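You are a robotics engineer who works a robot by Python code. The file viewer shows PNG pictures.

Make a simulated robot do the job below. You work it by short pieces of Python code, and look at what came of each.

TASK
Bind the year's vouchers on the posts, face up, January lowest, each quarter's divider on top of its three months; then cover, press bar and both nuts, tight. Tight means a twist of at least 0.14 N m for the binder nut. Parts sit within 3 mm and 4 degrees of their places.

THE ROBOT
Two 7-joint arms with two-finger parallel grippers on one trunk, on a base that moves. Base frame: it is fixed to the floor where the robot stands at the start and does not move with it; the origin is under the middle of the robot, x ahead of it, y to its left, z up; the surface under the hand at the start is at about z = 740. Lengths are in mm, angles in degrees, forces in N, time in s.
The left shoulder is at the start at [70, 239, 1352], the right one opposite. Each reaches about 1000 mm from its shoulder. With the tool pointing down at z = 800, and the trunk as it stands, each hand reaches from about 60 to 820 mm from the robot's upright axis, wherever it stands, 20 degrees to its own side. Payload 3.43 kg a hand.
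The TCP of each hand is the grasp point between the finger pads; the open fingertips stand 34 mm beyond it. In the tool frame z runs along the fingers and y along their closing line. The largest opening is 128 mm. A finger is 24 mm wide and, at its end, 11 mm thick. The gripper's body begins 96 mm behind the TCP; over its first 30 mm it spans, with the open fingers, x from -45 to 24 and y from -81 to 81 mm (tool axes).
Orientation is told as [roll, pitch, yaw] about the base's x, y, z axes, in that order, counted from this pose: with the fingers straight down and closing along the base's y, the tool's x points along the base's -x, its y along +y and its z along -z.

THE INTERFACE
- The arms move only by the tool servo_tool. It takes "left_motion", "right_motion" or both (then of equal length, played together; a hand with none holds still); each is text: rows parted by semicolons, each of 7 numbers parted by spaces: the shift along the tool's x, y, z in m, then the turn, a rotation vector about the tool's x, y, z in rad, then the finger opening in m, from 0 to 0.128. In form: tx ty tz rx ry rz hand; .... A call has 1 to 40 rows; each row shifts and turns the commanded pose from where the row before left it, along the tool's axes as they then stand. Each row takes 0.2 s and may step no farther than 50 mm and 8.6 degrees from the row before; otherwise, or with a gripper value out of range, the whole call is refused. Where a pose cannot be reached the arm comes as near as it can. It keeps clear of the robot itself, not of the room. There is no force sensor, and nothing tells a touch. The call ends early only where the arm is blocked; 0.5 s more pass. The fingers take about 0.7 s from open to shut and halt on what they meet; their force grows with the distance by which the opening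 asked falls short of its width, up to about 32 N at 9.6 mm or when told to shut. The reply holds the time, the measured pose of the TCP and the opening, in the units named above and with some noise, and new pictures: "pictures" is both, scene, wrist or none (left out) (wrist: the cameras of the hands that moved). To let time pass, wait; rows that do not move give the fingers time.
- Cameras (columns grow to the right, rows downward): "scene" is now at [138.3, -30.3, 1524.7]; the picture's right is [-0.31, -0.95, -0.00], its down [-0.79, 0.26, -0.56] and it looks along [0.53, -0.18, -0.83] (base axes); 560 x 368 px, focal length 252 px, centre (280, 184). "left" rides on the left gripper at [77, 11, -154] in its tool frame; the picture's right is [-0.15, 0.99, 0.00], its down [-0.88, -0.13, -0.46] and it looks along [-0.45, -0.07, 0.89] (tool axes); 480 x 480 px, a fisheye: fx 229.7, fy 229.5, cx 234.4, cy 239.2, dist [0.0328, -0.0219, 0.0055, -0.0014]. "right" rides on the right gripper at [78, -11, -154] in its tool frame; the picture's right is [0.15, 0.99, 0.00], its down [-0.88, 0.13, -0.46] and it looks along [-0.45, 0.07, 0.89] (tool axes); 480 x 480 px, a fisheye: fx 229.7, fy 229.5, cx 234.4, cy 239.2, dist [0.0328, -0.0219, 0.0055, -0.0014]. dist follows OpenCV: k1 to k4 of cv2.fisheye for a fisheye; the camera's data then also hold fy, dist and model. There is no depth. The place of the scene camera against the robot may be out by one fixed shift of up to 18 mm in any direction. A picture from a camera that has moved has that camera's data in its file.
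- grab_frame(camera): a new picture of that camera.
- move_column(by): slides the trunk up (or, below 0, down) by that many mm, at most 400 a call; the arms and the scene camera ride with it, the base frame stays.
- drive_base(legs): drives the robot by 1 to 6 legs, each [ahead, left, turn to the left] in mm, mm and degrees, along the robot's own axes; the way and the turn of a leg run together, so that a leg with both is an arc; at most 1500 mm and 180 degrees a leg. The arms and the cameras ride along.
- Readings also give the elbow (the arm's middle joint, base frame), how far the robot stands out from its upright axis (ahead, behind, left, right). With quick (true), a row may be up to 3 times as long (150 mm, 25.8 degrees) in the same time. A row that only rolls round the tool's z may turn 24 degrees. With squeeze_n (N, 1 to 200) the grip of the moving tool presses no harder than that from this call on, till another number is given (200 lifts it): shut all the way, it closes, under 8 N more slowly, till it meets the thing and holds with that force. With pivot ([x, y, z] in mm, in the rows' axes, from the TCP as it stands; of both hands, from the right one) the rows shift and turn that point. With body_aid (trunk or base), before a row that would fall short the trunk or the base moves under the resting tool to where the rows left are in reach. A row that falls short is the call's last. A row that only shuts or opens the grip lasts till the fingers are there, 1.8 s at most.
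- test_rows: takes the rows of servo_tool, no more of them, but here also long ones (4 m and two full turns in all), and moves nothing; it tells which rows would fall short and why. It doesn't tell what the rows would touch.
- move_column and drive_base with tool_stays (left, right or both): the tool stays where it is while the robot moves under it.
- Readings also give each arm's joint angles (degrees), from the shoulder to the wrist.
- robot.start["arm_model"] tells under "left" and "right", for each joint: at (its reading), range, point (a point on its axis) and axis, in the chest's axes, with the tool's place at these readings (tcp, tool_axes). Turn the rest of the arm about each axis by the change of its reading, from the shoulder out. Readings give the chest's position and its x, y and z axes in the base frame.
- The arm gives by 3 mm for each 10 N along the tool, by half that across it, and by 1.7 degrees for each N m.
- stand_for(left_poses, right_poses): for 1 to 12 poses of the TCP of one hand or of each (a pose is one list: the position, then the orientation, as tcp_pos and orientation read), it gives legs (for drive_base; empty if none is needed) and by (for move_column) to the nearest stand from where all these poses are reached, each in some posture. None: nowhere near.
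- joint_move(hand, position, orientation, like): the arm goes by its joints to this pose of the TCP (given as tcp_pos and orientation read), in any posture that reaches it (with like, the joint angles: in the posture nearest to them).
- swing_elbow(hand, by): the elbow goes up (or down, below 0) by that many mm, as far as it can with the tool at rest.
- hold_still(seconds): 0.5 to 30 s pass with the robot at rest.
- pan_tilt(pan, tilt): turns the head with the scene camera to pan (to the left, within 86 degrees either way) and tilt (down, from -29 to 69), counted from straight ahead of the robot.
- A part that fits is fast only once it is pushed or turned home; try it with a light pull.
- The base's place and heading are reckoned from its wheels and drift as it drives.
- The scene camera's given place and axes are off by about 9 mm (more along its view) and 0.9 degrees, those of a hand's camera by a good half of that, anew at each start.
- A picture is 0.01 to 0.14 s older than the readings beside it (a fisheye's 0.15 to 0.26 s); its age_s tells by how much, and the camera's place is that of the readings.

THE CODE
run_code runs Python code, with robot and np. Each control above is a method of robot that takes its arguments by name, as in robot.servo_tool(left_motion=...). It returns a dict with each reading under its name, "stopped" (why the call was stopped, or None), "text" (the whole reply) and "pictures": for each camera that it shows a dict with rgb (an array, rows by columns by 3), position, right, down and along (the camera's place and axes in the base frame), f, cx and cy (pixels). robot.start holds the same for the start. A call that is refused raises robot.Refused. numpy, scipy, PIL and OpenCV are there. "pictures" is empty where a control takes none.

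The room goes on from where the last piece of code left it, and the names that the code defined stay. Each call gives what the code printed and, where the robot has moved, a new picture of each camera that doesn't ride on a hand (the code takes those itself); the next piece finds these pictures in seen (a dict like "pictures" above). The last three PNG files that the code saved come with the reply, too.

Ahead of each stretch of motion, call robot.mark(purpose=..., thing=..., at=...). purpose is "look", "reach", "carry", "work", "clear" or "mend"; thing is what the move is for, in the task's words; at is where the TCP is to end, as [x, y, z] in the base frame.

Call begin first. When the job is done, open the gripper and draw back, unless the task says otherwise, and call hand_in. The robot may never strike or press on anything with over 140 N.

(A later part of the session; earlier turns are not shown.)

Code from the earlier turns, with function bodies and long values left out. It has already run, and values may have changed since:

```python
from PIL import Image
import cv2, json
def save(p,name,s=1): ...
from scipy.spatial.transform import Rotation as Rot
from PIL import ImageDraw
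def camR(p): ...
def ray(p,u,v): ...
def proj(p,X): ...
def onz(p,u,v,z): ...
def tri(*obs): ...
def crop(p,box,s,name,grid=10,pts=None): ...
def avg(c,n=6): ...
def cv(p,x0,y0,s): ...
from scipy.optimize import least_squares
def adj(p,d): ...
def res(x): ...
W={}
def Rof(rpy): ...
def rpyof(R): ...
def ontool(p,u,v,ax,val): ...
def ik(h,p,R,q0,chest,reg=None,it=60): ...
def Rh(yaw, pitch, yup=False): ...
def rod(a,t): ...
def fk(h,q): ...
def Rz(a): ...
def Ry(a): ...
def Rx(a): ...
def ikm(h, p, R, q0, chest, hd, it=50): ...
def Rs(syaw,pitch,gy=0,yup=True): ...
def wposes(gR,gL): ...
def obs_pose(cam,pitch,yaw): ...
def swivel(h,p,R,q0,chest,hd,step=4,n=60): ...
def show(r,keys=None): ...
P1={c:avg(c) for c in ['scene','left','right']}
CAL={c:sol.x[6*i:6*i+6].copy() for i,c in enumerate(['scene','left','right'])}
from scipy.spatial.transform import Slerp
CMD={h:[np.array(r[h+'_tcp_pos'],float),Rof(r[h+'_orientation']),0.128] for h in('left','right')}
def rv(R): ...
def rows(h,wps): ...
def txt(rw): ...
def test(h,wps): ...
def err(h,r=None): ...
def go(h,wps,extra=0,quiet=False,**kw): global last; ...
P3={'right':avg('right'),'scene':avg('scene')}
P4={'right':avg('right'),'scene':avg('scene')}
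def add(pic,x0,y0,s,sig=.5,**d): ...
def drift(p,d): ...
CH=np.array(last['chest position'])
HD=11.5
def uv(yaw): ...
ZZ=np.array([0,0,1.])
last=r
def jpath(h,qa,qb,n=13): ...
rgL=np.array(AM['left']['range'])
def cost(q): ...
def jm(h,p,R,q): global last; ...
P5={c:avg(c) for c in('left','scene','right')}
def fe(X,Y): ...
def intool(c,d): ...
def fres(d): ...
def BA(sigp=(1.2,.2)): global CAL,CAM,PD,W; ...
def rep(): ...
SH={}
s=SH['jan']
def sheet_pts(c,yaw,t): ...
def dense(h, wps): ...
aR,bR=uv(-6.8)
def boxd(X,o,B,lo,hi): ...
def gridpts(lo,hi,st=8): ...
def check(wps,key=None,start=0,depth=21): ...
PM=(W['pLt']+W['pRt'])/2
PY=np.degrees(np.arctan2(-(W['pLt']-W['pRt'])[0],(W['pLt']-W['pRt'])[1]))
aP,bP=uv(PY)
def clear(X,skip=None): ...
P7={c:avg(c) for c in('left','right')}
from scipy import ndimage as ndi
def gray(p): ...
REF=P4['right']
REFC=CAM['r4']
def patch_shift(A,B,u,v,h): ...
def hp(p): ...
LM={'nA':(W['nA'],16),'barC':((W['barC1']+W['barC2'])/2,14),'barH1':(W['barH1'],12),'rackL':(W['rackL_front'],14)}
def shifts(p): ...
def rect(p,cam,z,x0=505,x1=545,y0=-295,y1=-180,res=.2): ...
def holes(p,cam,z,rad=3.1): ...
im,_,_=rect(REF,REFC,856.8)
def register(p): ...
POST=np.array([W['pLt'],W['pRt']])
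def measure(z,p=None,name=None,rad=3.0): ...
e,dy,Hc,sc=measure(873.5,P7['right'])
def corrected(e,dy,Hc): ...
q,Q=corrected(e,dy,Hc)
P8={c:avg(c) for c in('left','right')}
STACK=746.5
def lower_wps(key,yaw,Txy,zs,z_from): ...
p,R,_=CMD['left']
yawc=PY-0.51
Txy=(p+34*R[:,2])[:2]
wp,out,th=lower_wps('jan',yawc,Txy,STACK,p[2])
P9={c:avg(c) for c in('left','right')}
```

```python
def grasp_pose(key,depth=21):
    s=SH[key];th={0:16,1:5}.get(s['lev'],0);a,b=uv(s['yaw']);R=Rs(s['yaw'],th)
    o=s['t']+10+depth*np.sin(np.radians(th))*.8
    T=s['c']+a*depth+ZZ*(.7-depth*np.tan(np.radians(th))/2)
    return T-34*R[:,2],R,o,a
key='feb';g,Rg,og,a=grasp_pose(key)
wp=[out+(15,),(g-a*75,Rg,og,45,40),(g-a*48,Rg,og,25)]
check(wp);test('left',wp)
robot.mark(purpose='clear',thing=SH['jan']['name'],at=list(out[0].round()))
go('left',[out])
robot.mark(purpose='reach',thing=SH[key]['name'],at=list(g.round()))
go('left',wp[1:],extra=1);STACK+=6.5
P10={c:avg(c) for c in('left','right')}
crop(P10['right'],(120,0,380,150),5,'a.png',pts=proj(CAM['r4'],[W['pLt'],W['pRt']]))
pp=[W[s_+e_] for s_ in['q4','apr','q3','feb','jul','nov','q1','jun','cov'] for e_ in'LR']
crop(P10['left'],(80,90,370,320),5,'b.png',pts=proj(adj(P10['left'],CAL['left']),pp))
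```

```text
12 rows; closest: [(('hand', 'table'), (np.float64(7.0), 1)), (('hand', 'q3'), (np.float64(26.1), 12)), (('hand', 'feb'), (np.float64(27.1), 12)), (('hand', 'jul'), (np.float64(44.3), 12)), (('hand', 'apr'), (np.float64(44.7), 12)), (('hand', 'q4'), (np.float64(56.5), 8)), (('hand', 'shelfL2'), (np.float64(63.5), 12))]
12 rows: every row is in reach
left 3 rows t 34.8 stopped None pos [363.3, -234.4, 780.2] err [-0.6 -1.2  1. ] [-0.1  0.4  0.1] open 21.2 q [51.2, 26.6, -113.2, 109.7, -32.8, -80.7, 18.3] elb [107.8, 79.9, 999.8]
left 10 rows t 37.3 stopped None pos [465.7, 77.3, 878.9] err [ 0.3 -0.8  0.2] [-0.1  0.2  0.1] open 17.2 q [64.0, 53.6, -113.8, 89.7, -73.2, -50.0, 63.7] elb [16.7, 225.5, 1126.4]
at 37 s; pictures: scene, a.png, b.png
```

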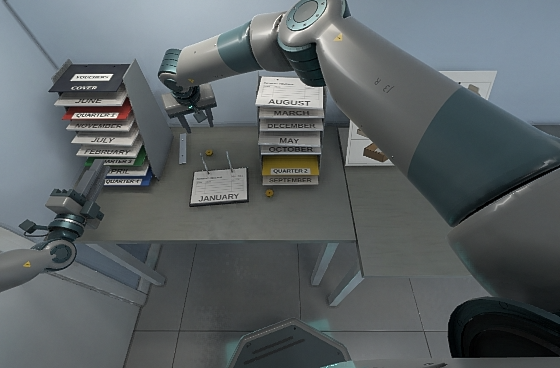

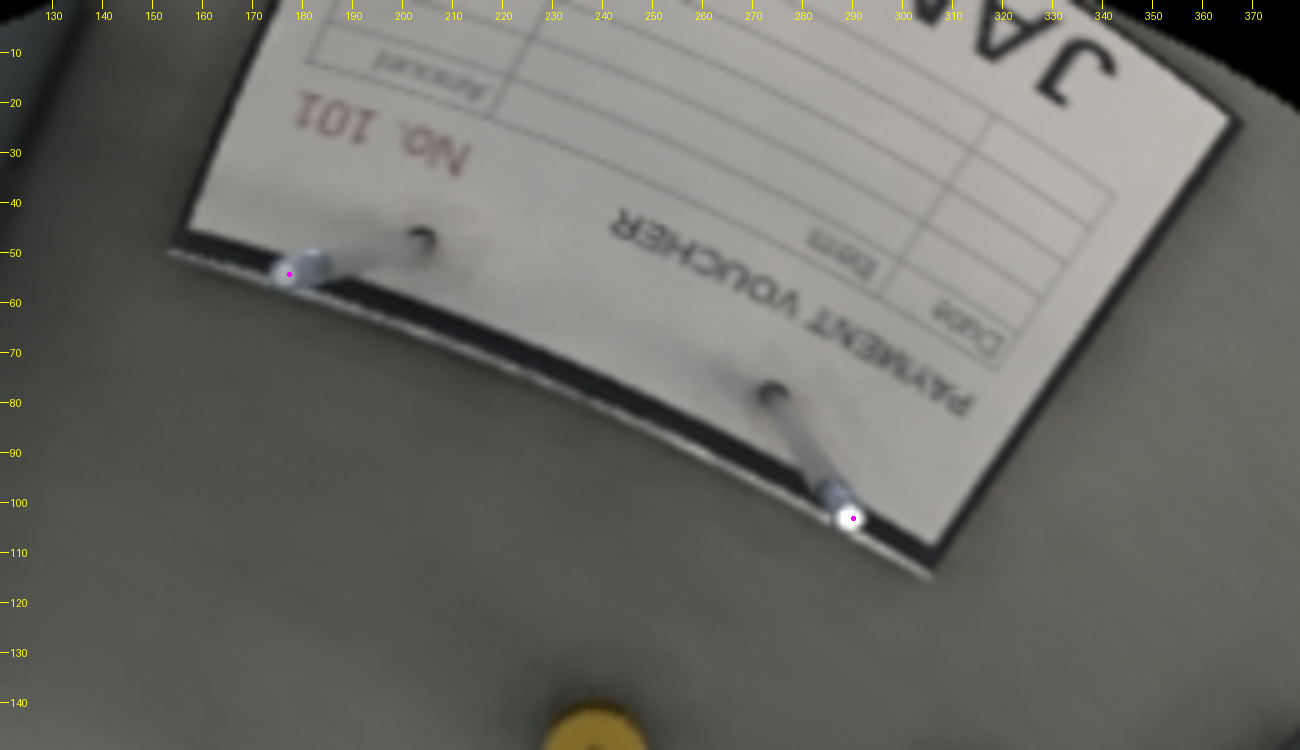

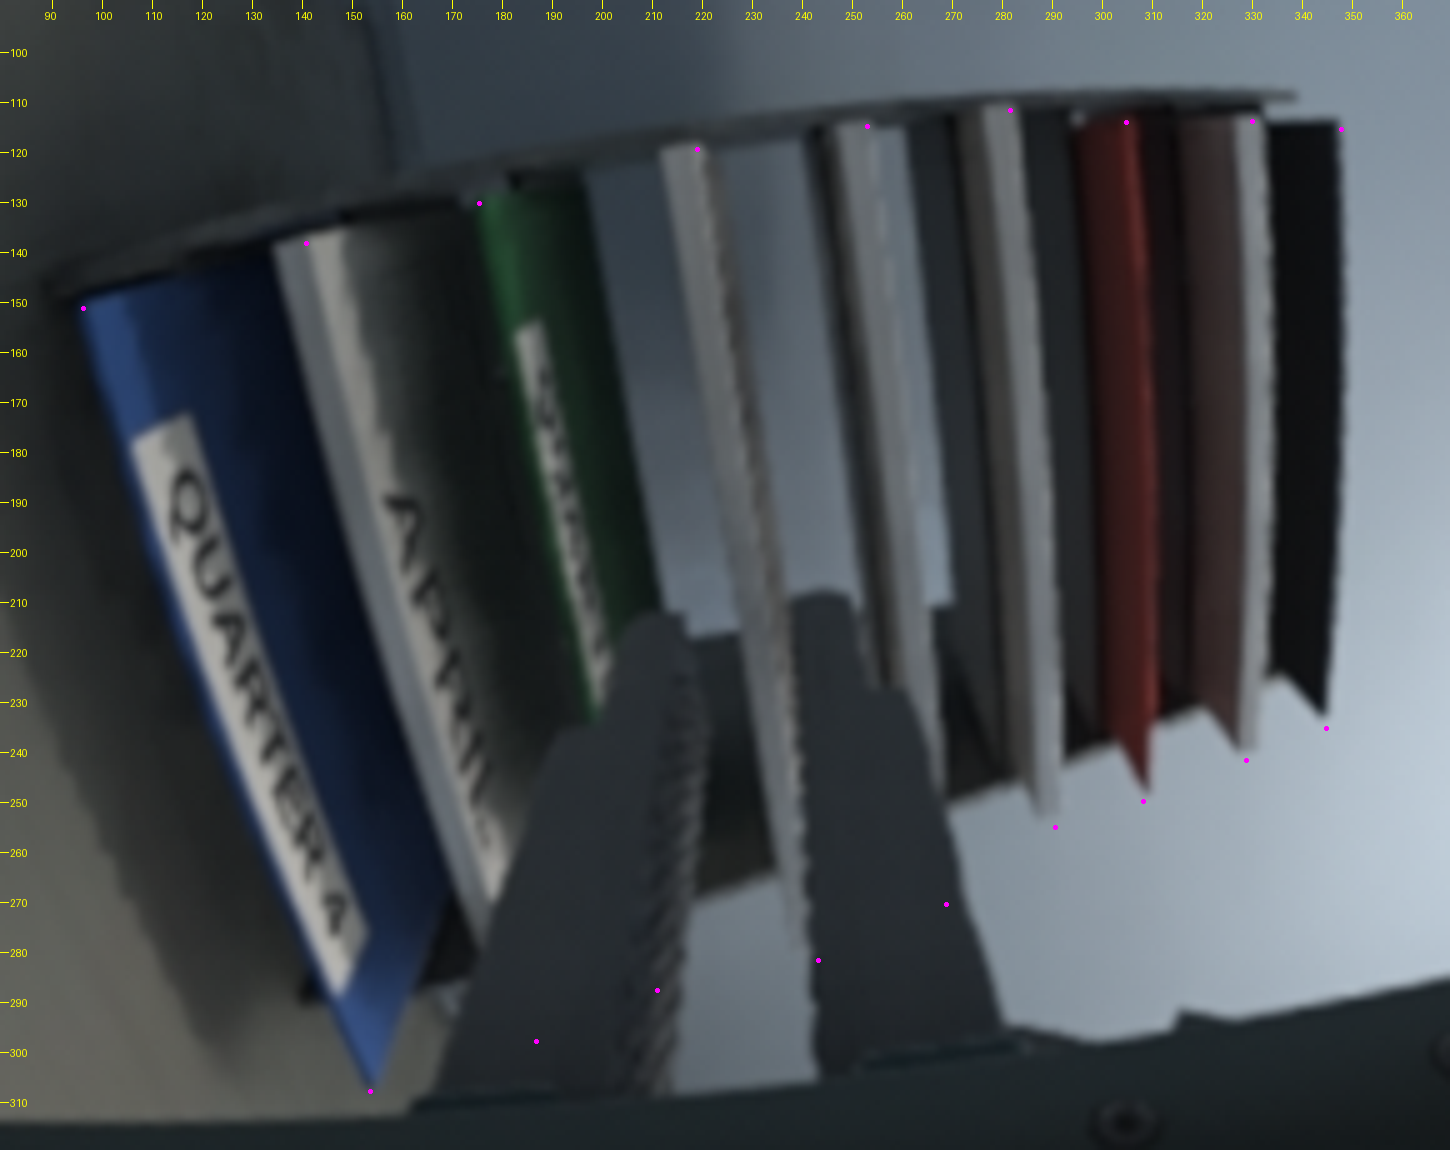

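```python
L0=CAM['l0'];L1=adj(P1['left'],CAL['left']);R0c=CAM['r0'];R1c=adj(P1['right'],CAL['right'])
fl=[onz(L0,X/2,Y/2,0) for X,Y in[(550,250),(547,130),(545,30)]]+[onz(L1,X/2,Y/2,0) for X,Y in[(668,320),(695,200),(708,130)]]+[onz(CAM['s5'],X/2.5,Y/2.5,0) for X,Y in[(352,775),(312,910)]]
print(np.array(fl))
print('plate',tri((L0,745/2,178/2),(L1,945/2,475/2)),tri((L0,745/2,178/2),(R0c,945/2,328/2)))
print('lock',tri((L0,716/2,186/2),(L1,928/2,470/2)),tri((L0,716/2,186/2),(R0c,932/2,328/2)))
for X,Y in[(745,178),(697,165),(690,55)]:
    o,d=ray(L0,X/2,Y/2);print([ (o+d*(y-o[1])/d[1]).round() for y in(260,280,320)])
for X,Y in[(115,603),(0,560),(365,740)]:print(onz(CAM['s5'],X/2.5,Y/2.5,740),onz(CAM['s5'],X/2.5,Y/2.5,0))
print(last['stands out'],last['chest position'])
save(P10['left'],'l.png',2)
```

```text
[[ 284.9  315.1    0. ]
 [ -87.4  356.1    0. ]
 [-439.2  406.8    0. ]
 [ 186.3  341.5    0. ]
 [-193.5  380.1    0. ]
 [-431.3  407.7    0. ]
 [ 270.5  313.     0. ]
 [  45.3  342.5    0. ]]
plate (array([215.6, 345.4, 987.4]), array([1.9, 1.9])) (array([212.3, 353.6, 973.2]), array([2.7, 2.7]))
lock (array([221.2, 322.5, 968.6]), array([4.8, 4.8])) (array([223.9, 318.2, 970.9]), array([2., 2.]))
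[array([ 238.,  260., 1113.]), array([ 233.,  280., 1083.]), array([ 223.,  320., 1023.])]
[array([ 218.,  260., 1043.]), array([ 211.,  280., 1006.]), array([198., 320., 932.])]
[array([ 124.,  260., 1063.]), array([ 108.,  280., 1029.]), array([ 75., 320., 959.])]
[341.7 265.2 740. ] [722.5 955.4   0. ]
[416.5 428.  740. ] [ 876.7 1290.8    0. ]
[154.3 -53.5 740. ] [336.5 298.7   0. ]
[835.0, 299.0, 651.0, 306.0] [-169.1, -387.4, 1255.4]
at 37 s; pictures: l.png
```

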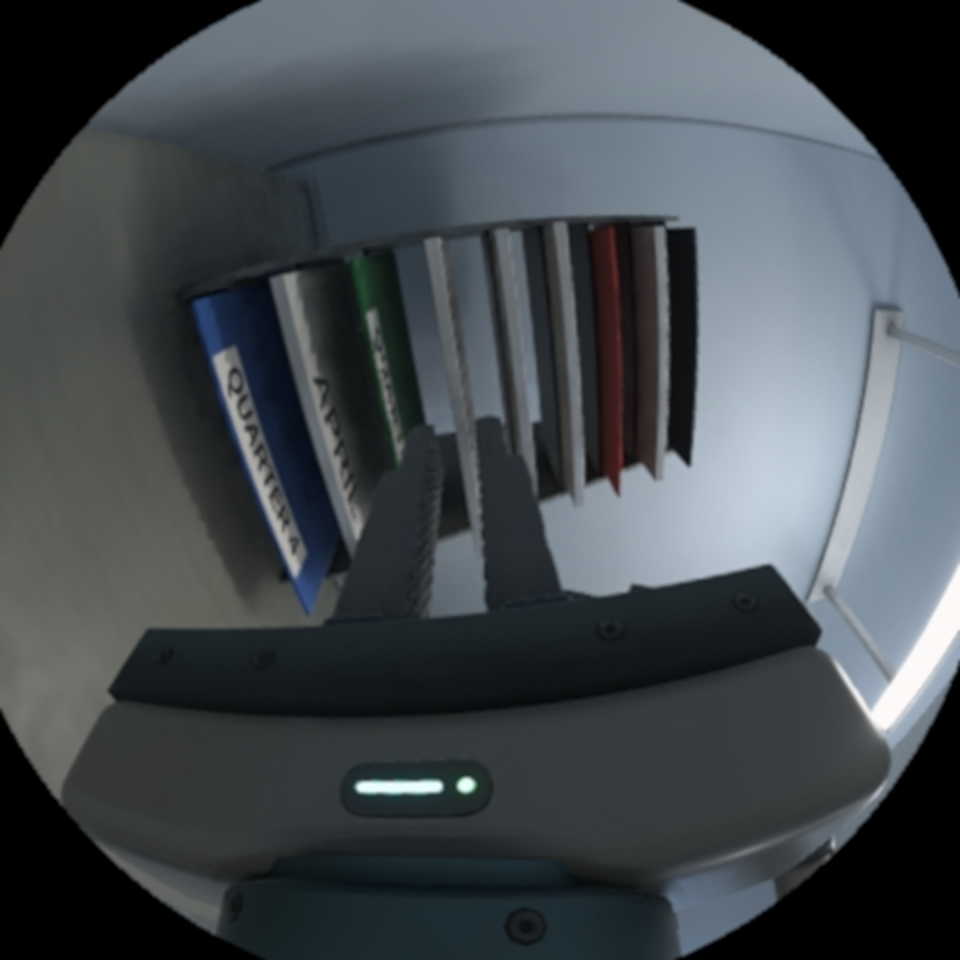

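```python
def track(h,q,poses):
    B=Rz(HD);out=[];q=np.array(q,float)
    for p,R in poses:
        pp=B.T@(np.asarray(p)-CH);RR=B.T@R
        for _ in range(4):
            t,Rt_,ps,axs=fk(h,q);e=np.r_[(pp-t)/300,cv2.Rodrigues(RR@Rt_.T)[0].ravel()]
            J=np.r_[np.cross(axs,t-ps).T/300,axs.T];q=q+np.degrees(np.linalg.pinv(J)@e)
        out.append((q.copy(),ps@B.T+CH))
    return out
def line(p0,R0_,p1,R1_,n=12):
    sl=Slerp([0,1],Rot.from_matrix([R0_,R1_]));return[(np.array(p0)+(np.array(p1)-np.array(p0))*s,sl(s).as_matrix()) for s in np.linspace(0,1,n)]
o=track('left',[51.2,26.6,-113.2,109.7,-32.8,-80.7,18.3],line([363,-234,780],Rs(-2,19),[465.7,77.3,878.9],Rg));print(o[-1][0],o[-1][1][3])
qn=np.array(last['left_joint angles'])
for q,m,ps in swivel('left',CMD['left'][0],Rg,qn,CH,HD)[::4]:
    res_=[]
    for k in('feb','q1','cov','q4'):
        g_,R_,_,a_=grasp_pose(k)
        o=track('left',q,line(CMD['left'][0],Rg,g_,R_,6)+line(g_,R_,g_-a_*138,R_,5));res_.append(o[-1][1][3].round().tolist())
    print(q.round(),round(m),ps[3].round(),res_)
```

```text
[  63.3   53.  -113.4   88.7  -73.6  -49.9   64.2] [  23.1  226.7 1119. ]
[  13.   39.  -25.   89. -161.   -5.  112.] 3 [-102.  133.  929.] [[-190.0, 143.0, 936.0], [-143.0, 152.0, 942.0], [-105.0, 174.0, 967.0], [-206.0, 144.0, 939.0]]
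[  13.   39.  -26.   89. -150.   -5.  101.] 14 [-101.  137.  932.] [[-189.0, 149.0, 941.0], [-143.0, 142.0, 933.0], [-104.0, 156.0, 950.0], [-208.0, 140.0, 935.0]]
[  14.   40.  -28.   89. -138.   -6.   90.] 26 [-100.  142.  937.] [[-187.0, 156.0, 947.0], [-143.0, 129.0, 922.0], [-101.0, 135.0, 931.0], [-209.0, 134.0, 931.0]]
[  15.   42.  -30.   89. -126.   -7.   80.] 38 [-98. 148. 943.] [[-184.0, 165.0, 956.0], [-141.0, 112.0, 909.0], [-94.0, 108.0, 911.0], [-211.0, 126.0, 924.0]]
[  16.   43.  -34.   89. -114.   -9.   70.] 50 [-95. 158. 954.] [[-178.0, 180.0, 971.0], [-137.0, 88.0, 893.0], [-84.0, 75.0, 892.0], [-213.0, 112.0, 914.0]]
[  19.   46.  -41.   89. -104.  -14.   63.] 55 [-88. 174. 971.] [[-165.0, 202.0, 997.0], [-124.0, 42.0, 869.0], [116.0, -197.0, 927.0], [-215.0, 76.0, 891.0]]
[ 24.  50. -51.  89. -95. -20.  59.] 55 [-76. 192. 995.] [[-146.0, 222.0, 1026.0], [-109.0, 240.0, 1061.0], [-78.0, 256.0, 1108.0], [-152.0, 220.0, 1022.0]]
[ 31.  52. -62.  89. -90. -26.  59.] 55 [ -60.  207. 1021.] [[-127.0, 236.0, 1051.0], [-98.0, 249.0, 1083.0], [-73.0, 260.0, 1121.0], [-131.0, 233.0, 1044.0]]
[ 38.  54. -74.  89. -85. -32.  59.] 55 [ -43.  217. 1046.] [[-107.0, 246.0, 1073.0], [-84.0, 256.0, 1105.0], [-66.0, 264.0, 1139.0], [-110.0, 241.0, 1064.0]]
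[ 46.  55. -87.  89. -81. -37.  60.] 55 [ -24.  224. 1069.] [[-87.0, 251.0, 1093.0], [-70.0, 261.0, 1127.0], [-56.0, 267.0, 1158.0], [-88.0, 247.0, 1082.0]]
[ 54.  55. -99.  89. -78. -43.  62.] 48 [  -4.  228. 1092.] [[-67.0, 255.0, 1111.0], [-55.0, 264.0, 1149.0], [-45.0, 269.0, 1179.0], [-65.0, 250.0, 1099.0]]
[  62.   53. -111.   89.  -74.  -49.   64.] 36 [  18.  227. 1114.] [[-44.0, 255.0, 1129.0], [-37.0, 265.0, 1171.0], [-32.0, 268.0, 1202.0], [-40.0, 250.0, 1115.0]]
[  69.   51. -123.   89.  -71.  -55.   66.] 24 [  42.  223. 1136.] [[-19.0, 253.0, 1148.0], [-15.0, 262.0, 1195.0], [-15.0, 266.0, 1229.0], [-11.0, 246.0, 1132.0]]
[  75.   48. -135.   89.  -67.  -61.   69.] 12 [  70.  214. 1158.] [[12.0, 246.0, 1167.0], [12.0, 255.0, 1222.0], [8.0, 258.0, 1259.0], [22.0, 237.0, 1149.0]]
[  81.   43. -146.   89.  -62.  -67.   73.] 1 [ 100.  198. 1179.] [[48.0, 233.0, 1186.0], [46.0, 241.0, 1251.0], [39.0, 243.0, 1294.0], [60.0, 221.0, 1165.0]]
at 37 s; pictures: none, as the robot has not moved
```

```python
ORDER=['jan','feb','mar','q1','apr','may','jun','q2','jul','aug','sep','q3','oct','nov','dec','q4','cov']
BIAS={'R':np.array([1.1,-.1,0]),'L':np.array([1.1,-.1,0])};BYAW={'R':-.5,'L':-.5}
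def hover_pose(key):
    s=SH[key];h=PM-aP*126.5+BIAS[s['rack']];h[2]=856.8+7+s['t']/2;return h,Rs(PY+BYAW[s['rack']],0)
def carry_wps(key,g,Rg):
    s=SH[key];a,b=uv(s['yaw']);h,Rhv=hover_pose(key);sg=1 if s['rack']=='R' else -1;lev=s['lev'];R_=Rs(s['yaw'],0)
    # draw out along the rack, not along the skewed sheet
    a=(a+2*aR)/3;a/=np.linalg.norm(a);wp=[]
    if lev>=2:
        wp+=[(g-a*8+ZZ*3,None,0,9),(g-a*(100+2*lev)+ZZ*4,None,0,38,18)]
        if lev>=4: wp+=[(g-a*150+bR*sg*35+ZZ*2,None,0,40,25)]
    else:
        z0=s['c'][2];g0=s['c']-13*uv(s['yaw'])[0]
        if lev==0: wp+=[(g-a*30+ZZ*4,None,0,15),(g-a*75+ZZ*14,None,0,25),(np.r_[(g0-a*125)[:2],z0+32],Rs(s['yaw'],6),0,30,20)]
        else: wp+=[(g-a*15+ZZ*4,None,0,12),(g-a*118+ZZ*12,None,0,35,18)]
    z=h[2]+2
    if s['rack']=='R': wp+=[([322,-285,z+(10 if lev>4 else 0)],Rhv,0,44,50)]
    else: wp+=[([360,-140,z+(10 if lev>4 else 0)],Rhv,0,44,50)]
    wp+=[(h,Rhv,0,28)]
    return wp
def reach_wps(key,out):
    g,Rg,og,a=grasp_pose(key);lev=SH[key]['lev']
    return [(g-a*(80 if lev<6 else 95),Rg,og,46,35),(g-a*35,Rg,og,28),(g,Rg,og,14)],g,Rg
def simulate(q,verbose=True):
    keep=list(CMD['left']);ins={k:v['in'] for k,v in SH.items()};zs=STACK;res_=[]
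    def run(wp,q):
        pos,Rr,oo=dense('left',wp);o=track('left',q,list(zip(pos,Rr)));CMD['left']=[pos[-1],Rr[-1],oo[-1]/1000];return o
    first=True
    for key in ORDER:
        if not SH[key]['in']:continue
        wp,g,Rg_=reach_wps(key,None);o=run(wp[-1:] if first else wp,q);first=False;q=o[-1][0]
        wc=carry_wps(key,g,Rg_)
        if verbose:print(key,end=' ');check(wc,key,start=3)
        o+=run(wc,q);q=o[-1][0];SH[key]['in']=False
        p,R,_=CMD['left'];wl,out,th=lower_wps(key,PY,(p+34*R[:,2])[:2],zs,p[2]);o+=run(wl+[out],q);q=o[-1][0];zs+=SH[key]['t']
        Q=np.array([x[0] for x in o]);E=np.array([x[1][3] for x in o])
        res_.append((key,int(345-85-(E@[.118,.993,0]).max()),int(np.minimum(Q-rgL[:,0],rgL[:,1]-Q).min()),int(np.abs(Q[:,5]).min()),int(np.abs(np.diff(Q,axis=0)).max()),int(E[:,2].min()),int(q[2])))
    CMD['left']=keep
    for k in ins:SH[k]['in']=ins[k]
    return res_
sw=swivel('left',CMD['left'][0],Rg,qn,CH,HD)
for zt in(1125,1040,1000):
    q=min(sw,key=lambda x:abs(x[2][3][2]-zt))[0];print(zt,q.round());print(simulate(q,zt==1000))
```

```text
1125 [  65.   52. -117.   89.  -73.  -52.   65.]
[('feb', 17, 28, 48, 8, 985, -111), ('mar', 169, 16, 79, 5, 982, -114), ('q1', 3, 26, 40, 6, 987, -112), ('apr', 24, 29, 48, 7, 978, -110), ('may', 167, 20, 77, 5, 961, -112), ('jun', 1, 25, 36, 6, 976, -111), ('q2', 168, 20, 78, 5, 926, -113), ('jul', 8, 29, 44, 7, 975, -112), ('aug', 167, 20, 75, 6, 975, -114), ('sep', 168, 18, 77, 8, 923, -115), ('q3', 29, 24, 54, 7, 984, -115), ('oct', 169, 18, 80, 5, 958, -116), ('nov', 6, 25, 43, 6, 991, -116), ('dec', 170, 16, 80, 6, 983, -117), ('q4', 23, 21, 42, 7, 993, -115), ('cov', 0, 24, 35, 6, 995, -115)]
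1040 [ 37.  54. -71.  89. -86. -30.  59.]
[('feb', 39, 30, 27, 11, 897, -77), ('mar', 193, 20, 60, 5, 881, -80), ('q1', 27, 26, 19, 6, 895, -76), ('apr', 55, 30, 24, 11, 884, -71), ('may', 209, 23, 55, 6, 857, -72), ('jun', 28, 25, 17, 6, 880, -70), ('q2', 215, 21, 53, 4, 841, -70), ('jul', 45, 29, 16, 11, 873, -67), ('aug', 222, 21, 51, 6, 862, -67), ('sep', 221, 21, 52, 9, 835, -68), ('q3', 65, 31, 26, 12, 873, -67), ('oct', 224, 20, 51, 5, 844, -66), ('nov', 46, 27, 10, 7, 875, -66), ('dec', 223, 18, 52, 6, 850, -67), ('q4', 61, 31, 13, 21, 855, -55), ('cov', 39, 24, 14, 6, 852, -53)]
1000 [ 26.  50. -54.  89. -94. -21.  59.]
feb 13 rows; closest: [(('sheet', 'pLt'), (np.float64(7.0), 13)), (('sheet', 'pRt'), (np.float64(7.0), 13)), (('sheet', 'wallL2-1'), (np.float64(12.6), 4)), (('sheet', 'wallL2+1'), (np.float64(12.7), 4)), (('sheet', 'wallL3+1'), (np.float64(17.0), 4)), (('sheet', 'wallL3-1'), (np.float64(19.7), 4)), (('sheet', 'jul'), (np.float64(22.3), 4))]
mar 13 rows; closest: [(('sheet', 'wallR6+1'), (np.float64(2.9), 4)), (('sheet', 'wallR6-1'), (np.float64(6.2), 4)), (('sheet', 'pLt'), (np.float64(7.0), 13)), (('sheet', 'pRt'), (np.float64(7.0), 13)), (('sheet', 'oct'), (np.float64(8.9), 10)), (('sheet', 'wallR5+1'), (np.float64(9.5), 4)), (('sheet', 'wallR5-1'), (np.float64(10.8), 4))]
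q1 14 rows; closest: [(('sheet', 'jul'), (np.float64(7.0), 8)), (('sheet', 'pLt'), (np.float64(7.0), 14)), (('sheet', 'pRt'), (np.float64(7.0), 14)), (('sheet', 'wallL6-1'), (np.float64(7.9), 4)), (('sheet', 'wallL6+1'), (np.float64(8.1), 4)), (('sheet', 'wallL5-1'), (np.float64(9.9), 4)), (('sheet', 'wallL5+1'), (np.float64(10.2), 4))]
apr 14 rows; closest: [(('sheet', 'q3'), (np.float64(2.1), 7)), (('sheet', 'wallL0+1'), (np.float64(5.1), 4)), (('sheet', 'wallL1+1'), (np.float64(6.1), 4)), (('sheet', 'pLt'), (np.float64(7.0), 14)), (('sheet', 'pRt'), (np.float64(7.0), 14)), (('sheet', 'wallL0-1'), (np.float64(7.9), 4)), (('sheet', 'wallL1-1'), (np.float64(8.0), 4))]
may 12 rows; closest: [(('sheet', 'pLt'), (np.float64(7.0), 12)), (('sheet', 'pRt'), (np.float64(7.0), 12)), (('sheet', 'oct'), (np.float64(9.5), 9)), (('sheet', 'wallR3+1'), (np.float64(9.7), 4)), (('sheet', 'wallR4+1'), (np.float64(13.3), 4)), (('sheet', 'wallR3-1'), (np.float64(16.7), 4)), (('sheet', 'dec'), (np.float64(22.1), 4))]
jun 15 rows; closest: [(('sheet', 'wallL7+1'), (np.float64(2.1), 4)), (('sheet', 'wallL7-1'), (np.float64(5.0), 4)), (('sheet', 'pLt'), (np.float64(7.0), 15)), (('sheet', 'pRt'), (np.float64(7.0), 15)), (('sheet', 'jul'), (np.float64(8.0), 10)), (('sheet', 'wallL6+1'), (np.float64(9.6), 4)), (('sheet', 'wallL6-1'), (np.float64(10.6), 4))]
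q2 12 rows; closest: [(('sheet', 'wallR0-1'), (np.float64(6.2), 4)), (('sheet', 'wallR0+1'), (np.float64(6.3), 4)), (('sheet', 'pLt'), (np.float64(7.0), 12)), (('sheet', 'pRt'), (np.float64(7.0), 12)), (('sheet', 'wallR1-1'), (np.float64(7.6), 4)), (('sheet', 'wallR1+1'), (np.float64(8.0), 4)), (('sheet', 'oct'), (np.float64(13.0), 9))]
jul 14 rows; closest: [(('sheet', 'pLt'), (np.float64(7.0), 14)), (('sheet', 'pRt'), (np.float64(7.0), 14)), (('sheet', 'wallL3+1'), (np.float64(11.1), 4)), (('sheet', 'wallL4+1'), (np.float64(11.6), 4)), (('sheet', 'wallL3-1'), (np.float64(12.3), 4)), (('sheet', 'wallL4-1'), (np.float64(18.8), 4)), (('sheet', 'nov'), (np.float64(22.1), 4))]
aug 13 rows; closest: [(('sheet', 'wallR7+1'), (np.float64(7.0), 4)), (('sheet', 'pLt'), (np.float64(7.0), 13)), (('sheet', 'pRt'), (np.float64(7.0), 13)), (('sheet', 'oct'), (np.float64(9.5), 10)), (('sheet', 'wallR6+1'), (np.float64(9.6), 4)), (('sheet', 'wallR6-1'), (np.float64(15.9), 4)), (('sheet', 'wallR7-1'), (np.float64(23.3), 4))]
sep 13 rows; closest: [(('sheet', 'wallR-1+1'), (np.float64(3.4), 4)), (('sheet', 'wallR-1-1'), (np.float64(3.6), 4)), (('sheet', 'wallR0+1'), (np.float64(5.9), 4)), (('sheet', 'wallR0-1'), (np.float64(6.0), 4)), (('sheet', 'pLt'), (np.float64(7.0), 13)), (('sheet', 'pRt'), (np.float64(7.0), 13)), (('sheet', 'oct'), (np.float64(11.8), 10))]
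q3 13 rows; closest: [(('sheet', 'pLt'), (np.float64(7.0), 13)), (('sheet', 'pRt'), (np.float64(7.0), 13)), (('sheet', 'wallL2-1'), (np.float64(9.7), 4)), (('sheet', 'wallL1-1'), (np.float64(10.1), 4)), (('sheet', 'wallL1+1'), (np.float64(12.2), 4)), (('sheet', 'wallL2+1'), (np.float64(13.3), 4)), (('sheet', 'wallL3-1'), (np.float64(29.5), 4))]
oct 11 rows; closest: [(('sheet', 'pLt'), (np.float64(7.0), 11)), (('sheet', 'pRt'), (np.float64(7.0), 11)), (('sheet', 'wallR2+1'), (np.float64(9.3), 4)), (('sheet', 'wallR3+1'), (np.float64(13.1), 4)), (('sheet', 'wallR2-1'), (np.float64(15.4), 4)), (('sheet', 'wallR3-1'), (np.float64(17.1), 4)), (('sheet', 'wallR4+1'), (np.float64(29.8), 4))]
nov 14 rows; closest: [(('sheet', 'wallL5+1'), (np.float64(2.9), 4)), (('sheet', 'pLt'), (np.float64(7.0), 14)), (('sheet', 'pRt'), (np.float64(7.0), 14)), (('sheet', 'wallL5-1'), (np.float64(7.7), 4)), (('sheet', 'wallL4+1'), (np.float64(9.7), 4)), (('sheet', 'wallL4-1'), (np.float64(10.4), 4)), (('sheet', 'wallL6+1'), (np.float64(21.3), 4))]
dec 12 rows; closest: [(('sheet', 'pLt'), (np.float64(7.0), 12)), (('sheet', 'pRt'), (np.float64(7.0), 12)), (('sheet', 'wallR5+1'), (np.float64(9.2), 4)), (('sheet', 'wallR4+1'), (np.float64(9.4), 4)), (('sheet', 'wallR4-1'), (np.float64(11.7), 4)), (('sheet', 'wallR5-1'), (np.float64(12.1), 4)), (('sheet', 'wallR6+1'), (np.float64(26.5), 4))]
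q4 15 rows; closest: [(('sheet', 'wallL-1+1'), (np.float64(1.1), 4)), (('sheet', 'wallL-1-1'), (np.float64(5.9), 4)), (('sheet', 'pLt'), (np.float64(7.0), 15)), (('sheet', 'pRt'), (np.float64(7.0), 15)), (('sheet', 'wallL0+1'), (np.float64(10.3), 4)), (('sheet', 'wallL0-1'), (np.float64(11.7), 4)), (('sheet', 'table'), (np.float64(15.3), 4))]
cov 15 rows; closest: [(('sheet', 'wallL8-1'), (np.float64(3.6), 4)), (('sheet', 'wallL8+1'), (np.float64(5.0), 4)), (('sheet', 'pLt'), (np.float64(7.0), 15)), (('sheet', 'pRt'), (np.float64(7.0), 15)), (('sheet', 'wallL7-1'), (np.float64(9.7), 4)), (('sheet', 'wallL7+1'), (np.float64(10.5), 4)), (('sheet', 'obs'), (np.float64(13.8), 8))]
[('feb', 64, 30, 18, 15, 865, -63), ('mar', 230, 17, 49, 6, 850, -65), ('q1', 55, 26, 12, 6, 860, -59), ('apr', 124, 0, 4, 21, 830, -2), ('may', 519, -12, 5, 6, 839, -3), ('jun', 300, 4, 7, 6, 828, -4), ('q2', 524, -7, 0, 4, 841, -7), ('jul', 264, 4, 6, 7, 827, -8), ('aug', 510, -26, 2, 6, 838, -13), ('sep', 520, -20, 0, 9, 840, -11), ('q3', 252, 6, 2, 23, 828, -12), ('oct', 523, -10, 0, 5, 841, -11), ('nov', 246, 6, 6, 6, 827, -11), ('dec', 533, -19, 8, 6, 843, -10), ('q4', 251, 6, 9, 16, 828, -10), ('cov', 292, 5, 10, 6, 829, -9)]
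at 37 s; pictures: none, as the robot has not moved
```

```python
def carry_wps(key,g,Rg):
    s=SH[key];a,b=uv(s['yaw']);h,Rhv=hover_pose(key);sg=1 if s['rack']=='R' else -1;lev=s['lev']
    a=(a+2*aR)/3;a/=np.linalg.norm(a);wp=[]
    if lev>=2:
        wp+=[(g-a*8+ZZ*3,None,0,9),(g-a*(106+2*lev)+ZZ*4,None,0,38,16)]
        if lev>=4: wp+=[(g-a*158+bR*sg*35+ZZ*2,None,0,40,25)]
    else:
        z0=s['c'][2];g0=s['c']-13*uv(s['yaw'])[0]
        if lev==0: wp+=[(g-a*30+ZZ*4,None,0,15),(g-a*75+ZZ*14,None,0,25),(np.r_[(g0-a*130)[:2],z0+32],Rs(s['yaw'],6),0,30,20)]
        else: wp+=[(g-a*15+ZZ*4,None,0,12),(g-a*135+ZZ*12,None,0,35,18)]
    z=h[2]+2
    if s['rack']=='R': wp+=[([312,-285,z+(10 if lev>4 else 0)],Rhv,0,44,50)]
    else: wp+=[([345,-140,z+(10 if lev>4 else 0)],Rhv,0,44,50)]
    wp+=[(h,Rhv,0,28)]
    return wp
def door(r=None):
    r=r or last;return round(345-85-np.dot(r['left_elbow'],[.118,.993,0]))
def close_and_carry(key,extra=1):
    s=SH[key];g,Rg,_=CMD['left']
    r=go('left',[(None,None,0)],quiet=True);print(key,'grip',r['left_opening'],'door',door(),'q',r['left_joint angles'])
    if r['left_opening']<s['t']-2.5 or r['left_opening']>s['t']+(8 if s['lev']==0 else 3.5):raise RuntimeError('grip width')
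    wp=carry_wps(key,g,Rg);robot.mark(purpose='carry',thing=s['name'],at=list(wp[-1][0].round()))
    r=go('left',wp,extra=extra);s['in']=False
    p=avg('right',4);return p,measure(CMD['left'][0][2]+s['t']/2,p,'h.png')
robot.mark(purpose='reach',thing=SH['feb']['name'],at=list(g.round()))
r=robot.swing_elbow(hand='left',by=-85);last=r;show(r,['left']);print(door(),err('left'))
for k,v in SH.items():
    if v['rack']=='L':v['c']=v['c']+bR*1.0+ZZ*.4
g,Rg,og,a=grasp_pose('feb')
go('left',[(g-a*35,Rg,og,20),(g,Rg,og,14)])
pf,M=close_and_carry('feb')
```

```text
stopped None; time 39.0; left_tcp_pos [465.7, 77.5, 878.6]; left_orientation [89.7, -0.1, -98.5]; left_opening 17.2; left_joint angles [37.4, 54.4, -72.5, 89.6, -84.5, -30.9, 57.8]; left_elbow [-47.0, 214.4, 1045.8]; 
53 (array([ 0.3, -0.6, -0.1]), array([-0.1,  0.3,  0.1]))
left 4 rows t 40.2 stopped None pos [512.3, 71.6, 877.9] err [-0.7 -0.3 -1.2] [-0.1  0.3  0.1] open 17.2 q [40.8, 49.2, -72.1, 82.5, -86.7, -27.7, 60.5] elb [-12.4, 196.3, 1032.4]
feb grip 5.7 door 65 q [40.8, 49.1, -72.1, 82.5, -86.7, -27.8, 60.5]
left 14 rows t 44.0 stopped None pos [397.5, -235.4, 866.8] err [-0.5 -1.1 -0.2] [ 0.2  0.1 -0.2] open 5.7 q [26.7, 28.1, -76.7, 108.7, -59.0, -61.1, 2.3] elb [-7.5, 61.7, 909.4]
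cam shift [-0.46, -0.07, 0.2] 4 score [0.64, 0.79] top z 868.9 to move [-0.92, 1.69] turn 0.65
at 44 s; pictures: scene, h.png
```

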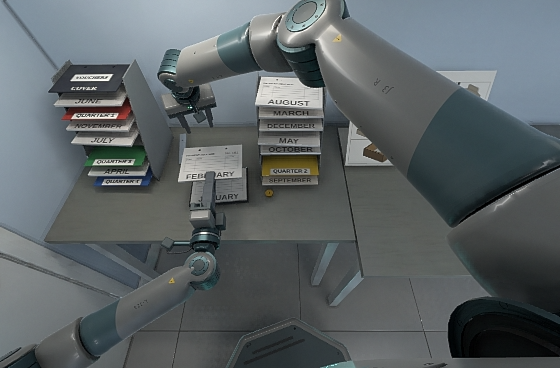

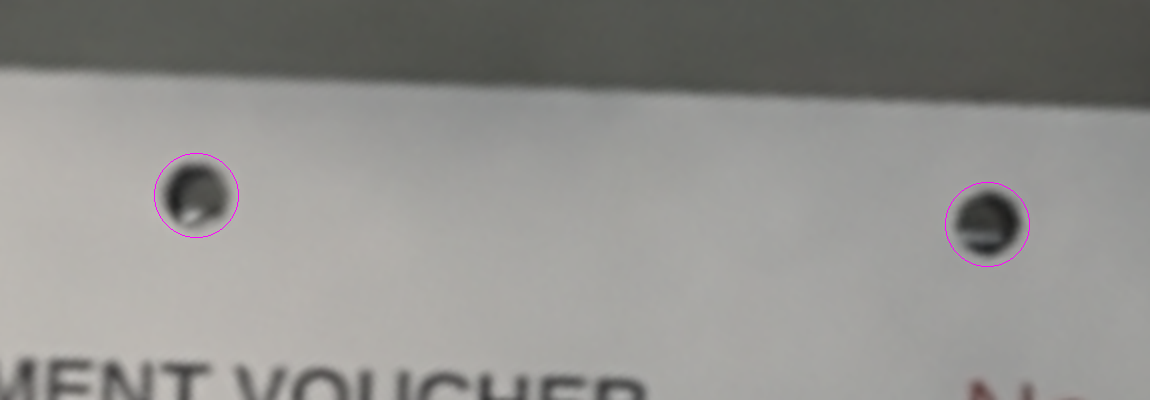

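```python
LOG={}
def thread(key,M,down=19):
    s=SH[key];e,dy,Hc,sc=M
    if np.abs(e).max()>7 or abs(dy)>4:raise RuntimeError('offset large')
    q,Q=corrected(e,dy,Hc);h0=PM-aP*126.5
    LOG[key]=(np.round((q-h0)[:2],1).tolist(),round(np.degrees(np.arctan2(Q[1,2],Q[0,2]))-PY,2));print('bias',LOG[key])
    big=np.abs(e).max()>2.5 or abs(dy)>1.2
    robot.mark(purpose='carry',thing=s['name'],at=list((q-ZZ*down).round()))
    wp=[(q-ZZ*2,Q,0,2.2 if big else 4),(q-ZZ*down,Q,0,5)]
    go('left',wp,extra=0,quiet=True)
    p=avg('right',3);z=CMD['left'][0][2]+s['t']/2;e2,dy2,Hc2,sc2=measure(z,p,'t.png')
    print('threaded? top z expected',round(z,1),'seen',round(Hc2[0,2],1));return p,Hc2[0,2]-z
pt2,dz=thread('feb',M)
crop(pt2,(140,10,340,140),6,'a.png',pts=proj(register(pt2)[0],POST))
```

```text
bias ([0.1, 0.2], np.float64(0.15))
cam shift [-1.05, 0.34, -0.15] 4 score [0.32, 0.38] top z 854.7 to move [-0.25, -0.27] turn -0.24
threaded? top z expected 851.3 seen 854.7
at 45 s; pictures: scene, t.png, a.png
```

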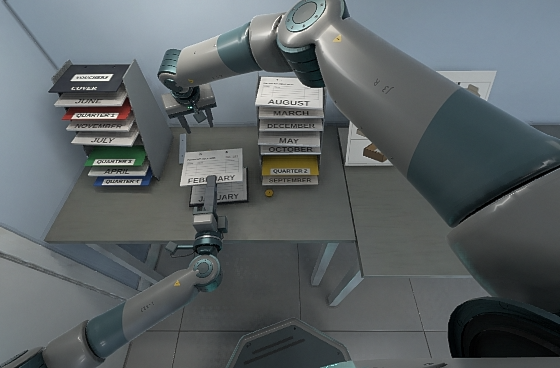

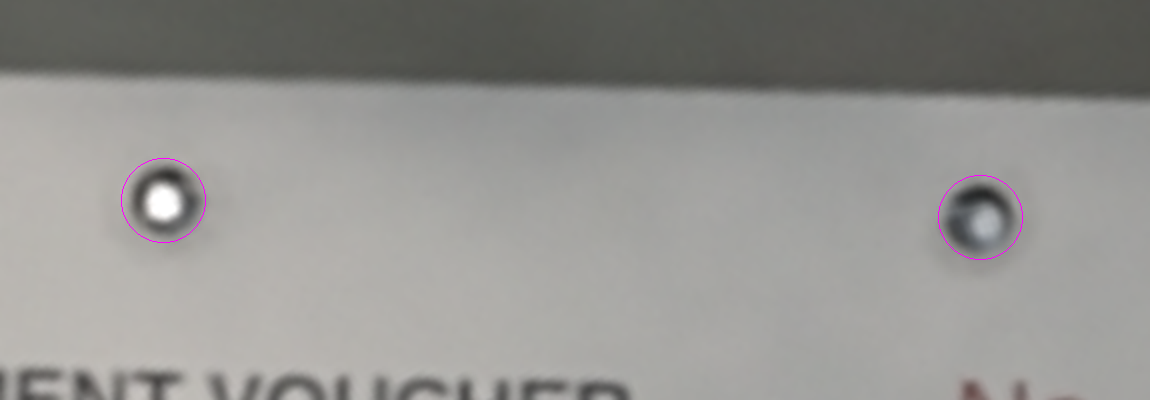

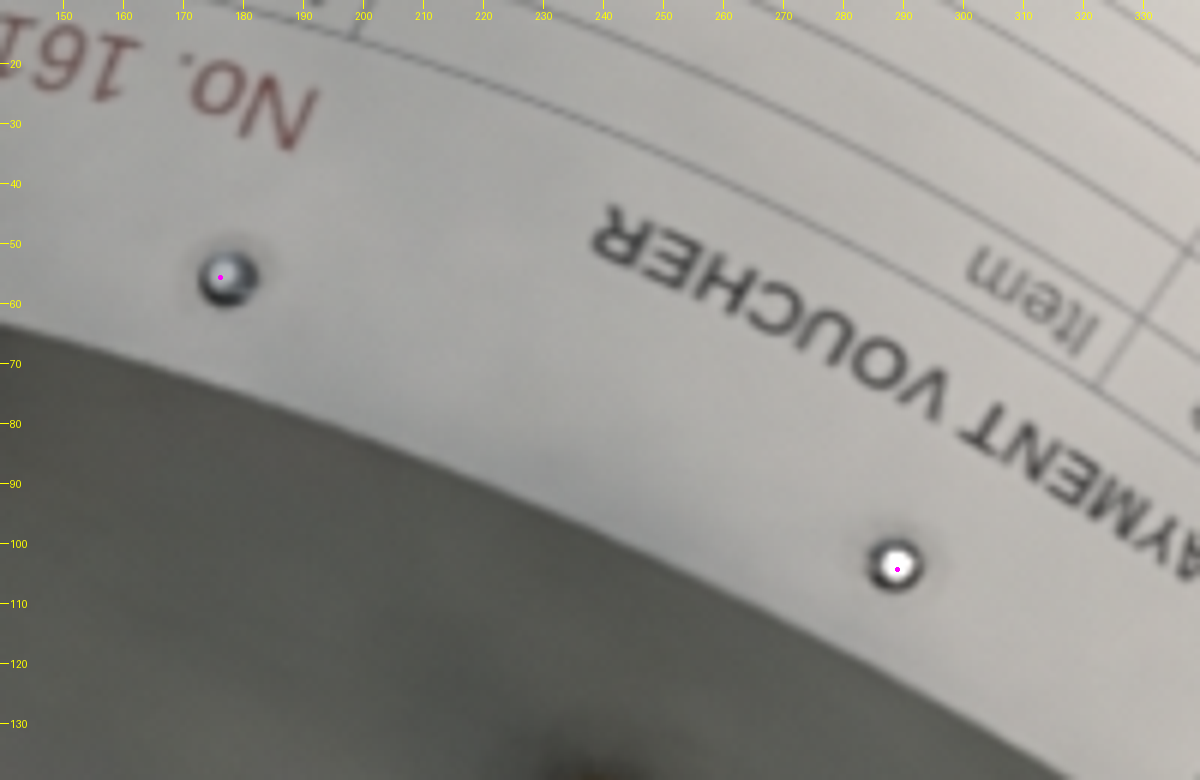

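```python
_carry=carry_wps
def carry_wps(key,g,Rg):
    wp=_carry(key,g,Rg);h,R_=wp[-1][0],wp[-1][1];d=h-np.array(wp[-2][0]);d/=np.linalg.norm(d)
    return wp[:-1]+[(h-d*6,R_,0,32),(h,R_,0,6)]
def lay(key):
    global STACK
    p,R,_=CMD['left'];yaw=np.degrees(np.arctan2(R[1,2],R[0,2]))
    wp,out,th=lower_wps(key,yaw,(p+34*R[:,2])[:2],STACK,p[2])
    robot.mark(purpose='carry',thing=SH[key]['name'],at=list(wp[-1][0].round()))
    go('left',wp,quiet=True)
    robot.mark(purpose='clear',thing=SH[key]['name'],at=list(out[0].round()))
    go('left',[out],quiet=True);STACK+=SH[key]['t'];print(key,'laid, pitch',th,'stack',STACK,'err',err('left')[0])
def reach(key):
    wp,g,Rg=reach_wps(key,None);check(wp[:-1])
    robot.mark(purpose='reach',thing=SH[key]['name'],at=list(g.round()))
    go('left',wp,quiet=True);print(key,'at grasp, err',err('left')[0],'door',door())
    p=avg('right',3);cam,_=register(p);crop(p,(130,0,380,140),5,'a.png',pts=proj(cam,POST));return p
BIAS['L']=np.array([.1,.2,0]);BYAW['L']=.15
lay('feb');pk=reach('mar');pf,M=close_and_carry('mar')
```

```text
feb laid, pitch 17 stack 759.5 err [-0.7 -1.1  1. ]
9 rows; closest: [(('hand', 'dec'), (np.float64(11.2), 9)), (('hand', 'mar'), (np.float64(14.2), 9)), (('hand', 'aug'), (np.float64(18.0), 9)), (('hand', 'table'), (np.float64(22.7), 1)), (('hand', 'may'), (np.float64(38.6), 9)), (('hand', 'shelfR5'), (np.float64(44.0), 9)), (('hand', 'shelfR6'), (np.float64(52.2), 9))]
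mar at grasp, err [-1.1 -0.7 -0.1] door 377
mar grip 5.6 door 376 q [39.8, -2.3, -76.5, 92.4, -45.3, -64.6, -13.4]
left 14 rows t 56.6 stopped None pos [396.9, -234.9, 866.8] err [-1.1 -0.6 -0.2] [-0.2  0.2  0. ] open 5.6 q [29.0, 28.3, -79.7, 108.7, -58.2, -63.6, 3.8] elb [1.0, 70.0, 914.5]
cam shift [-0.7, 0.41, -0.28] 4 score [0.74, 0.72] top z 868.2 to move [-1.56, 1.91] turn 0.03
at 57 s; pictures: scene, a.png, h.png
```

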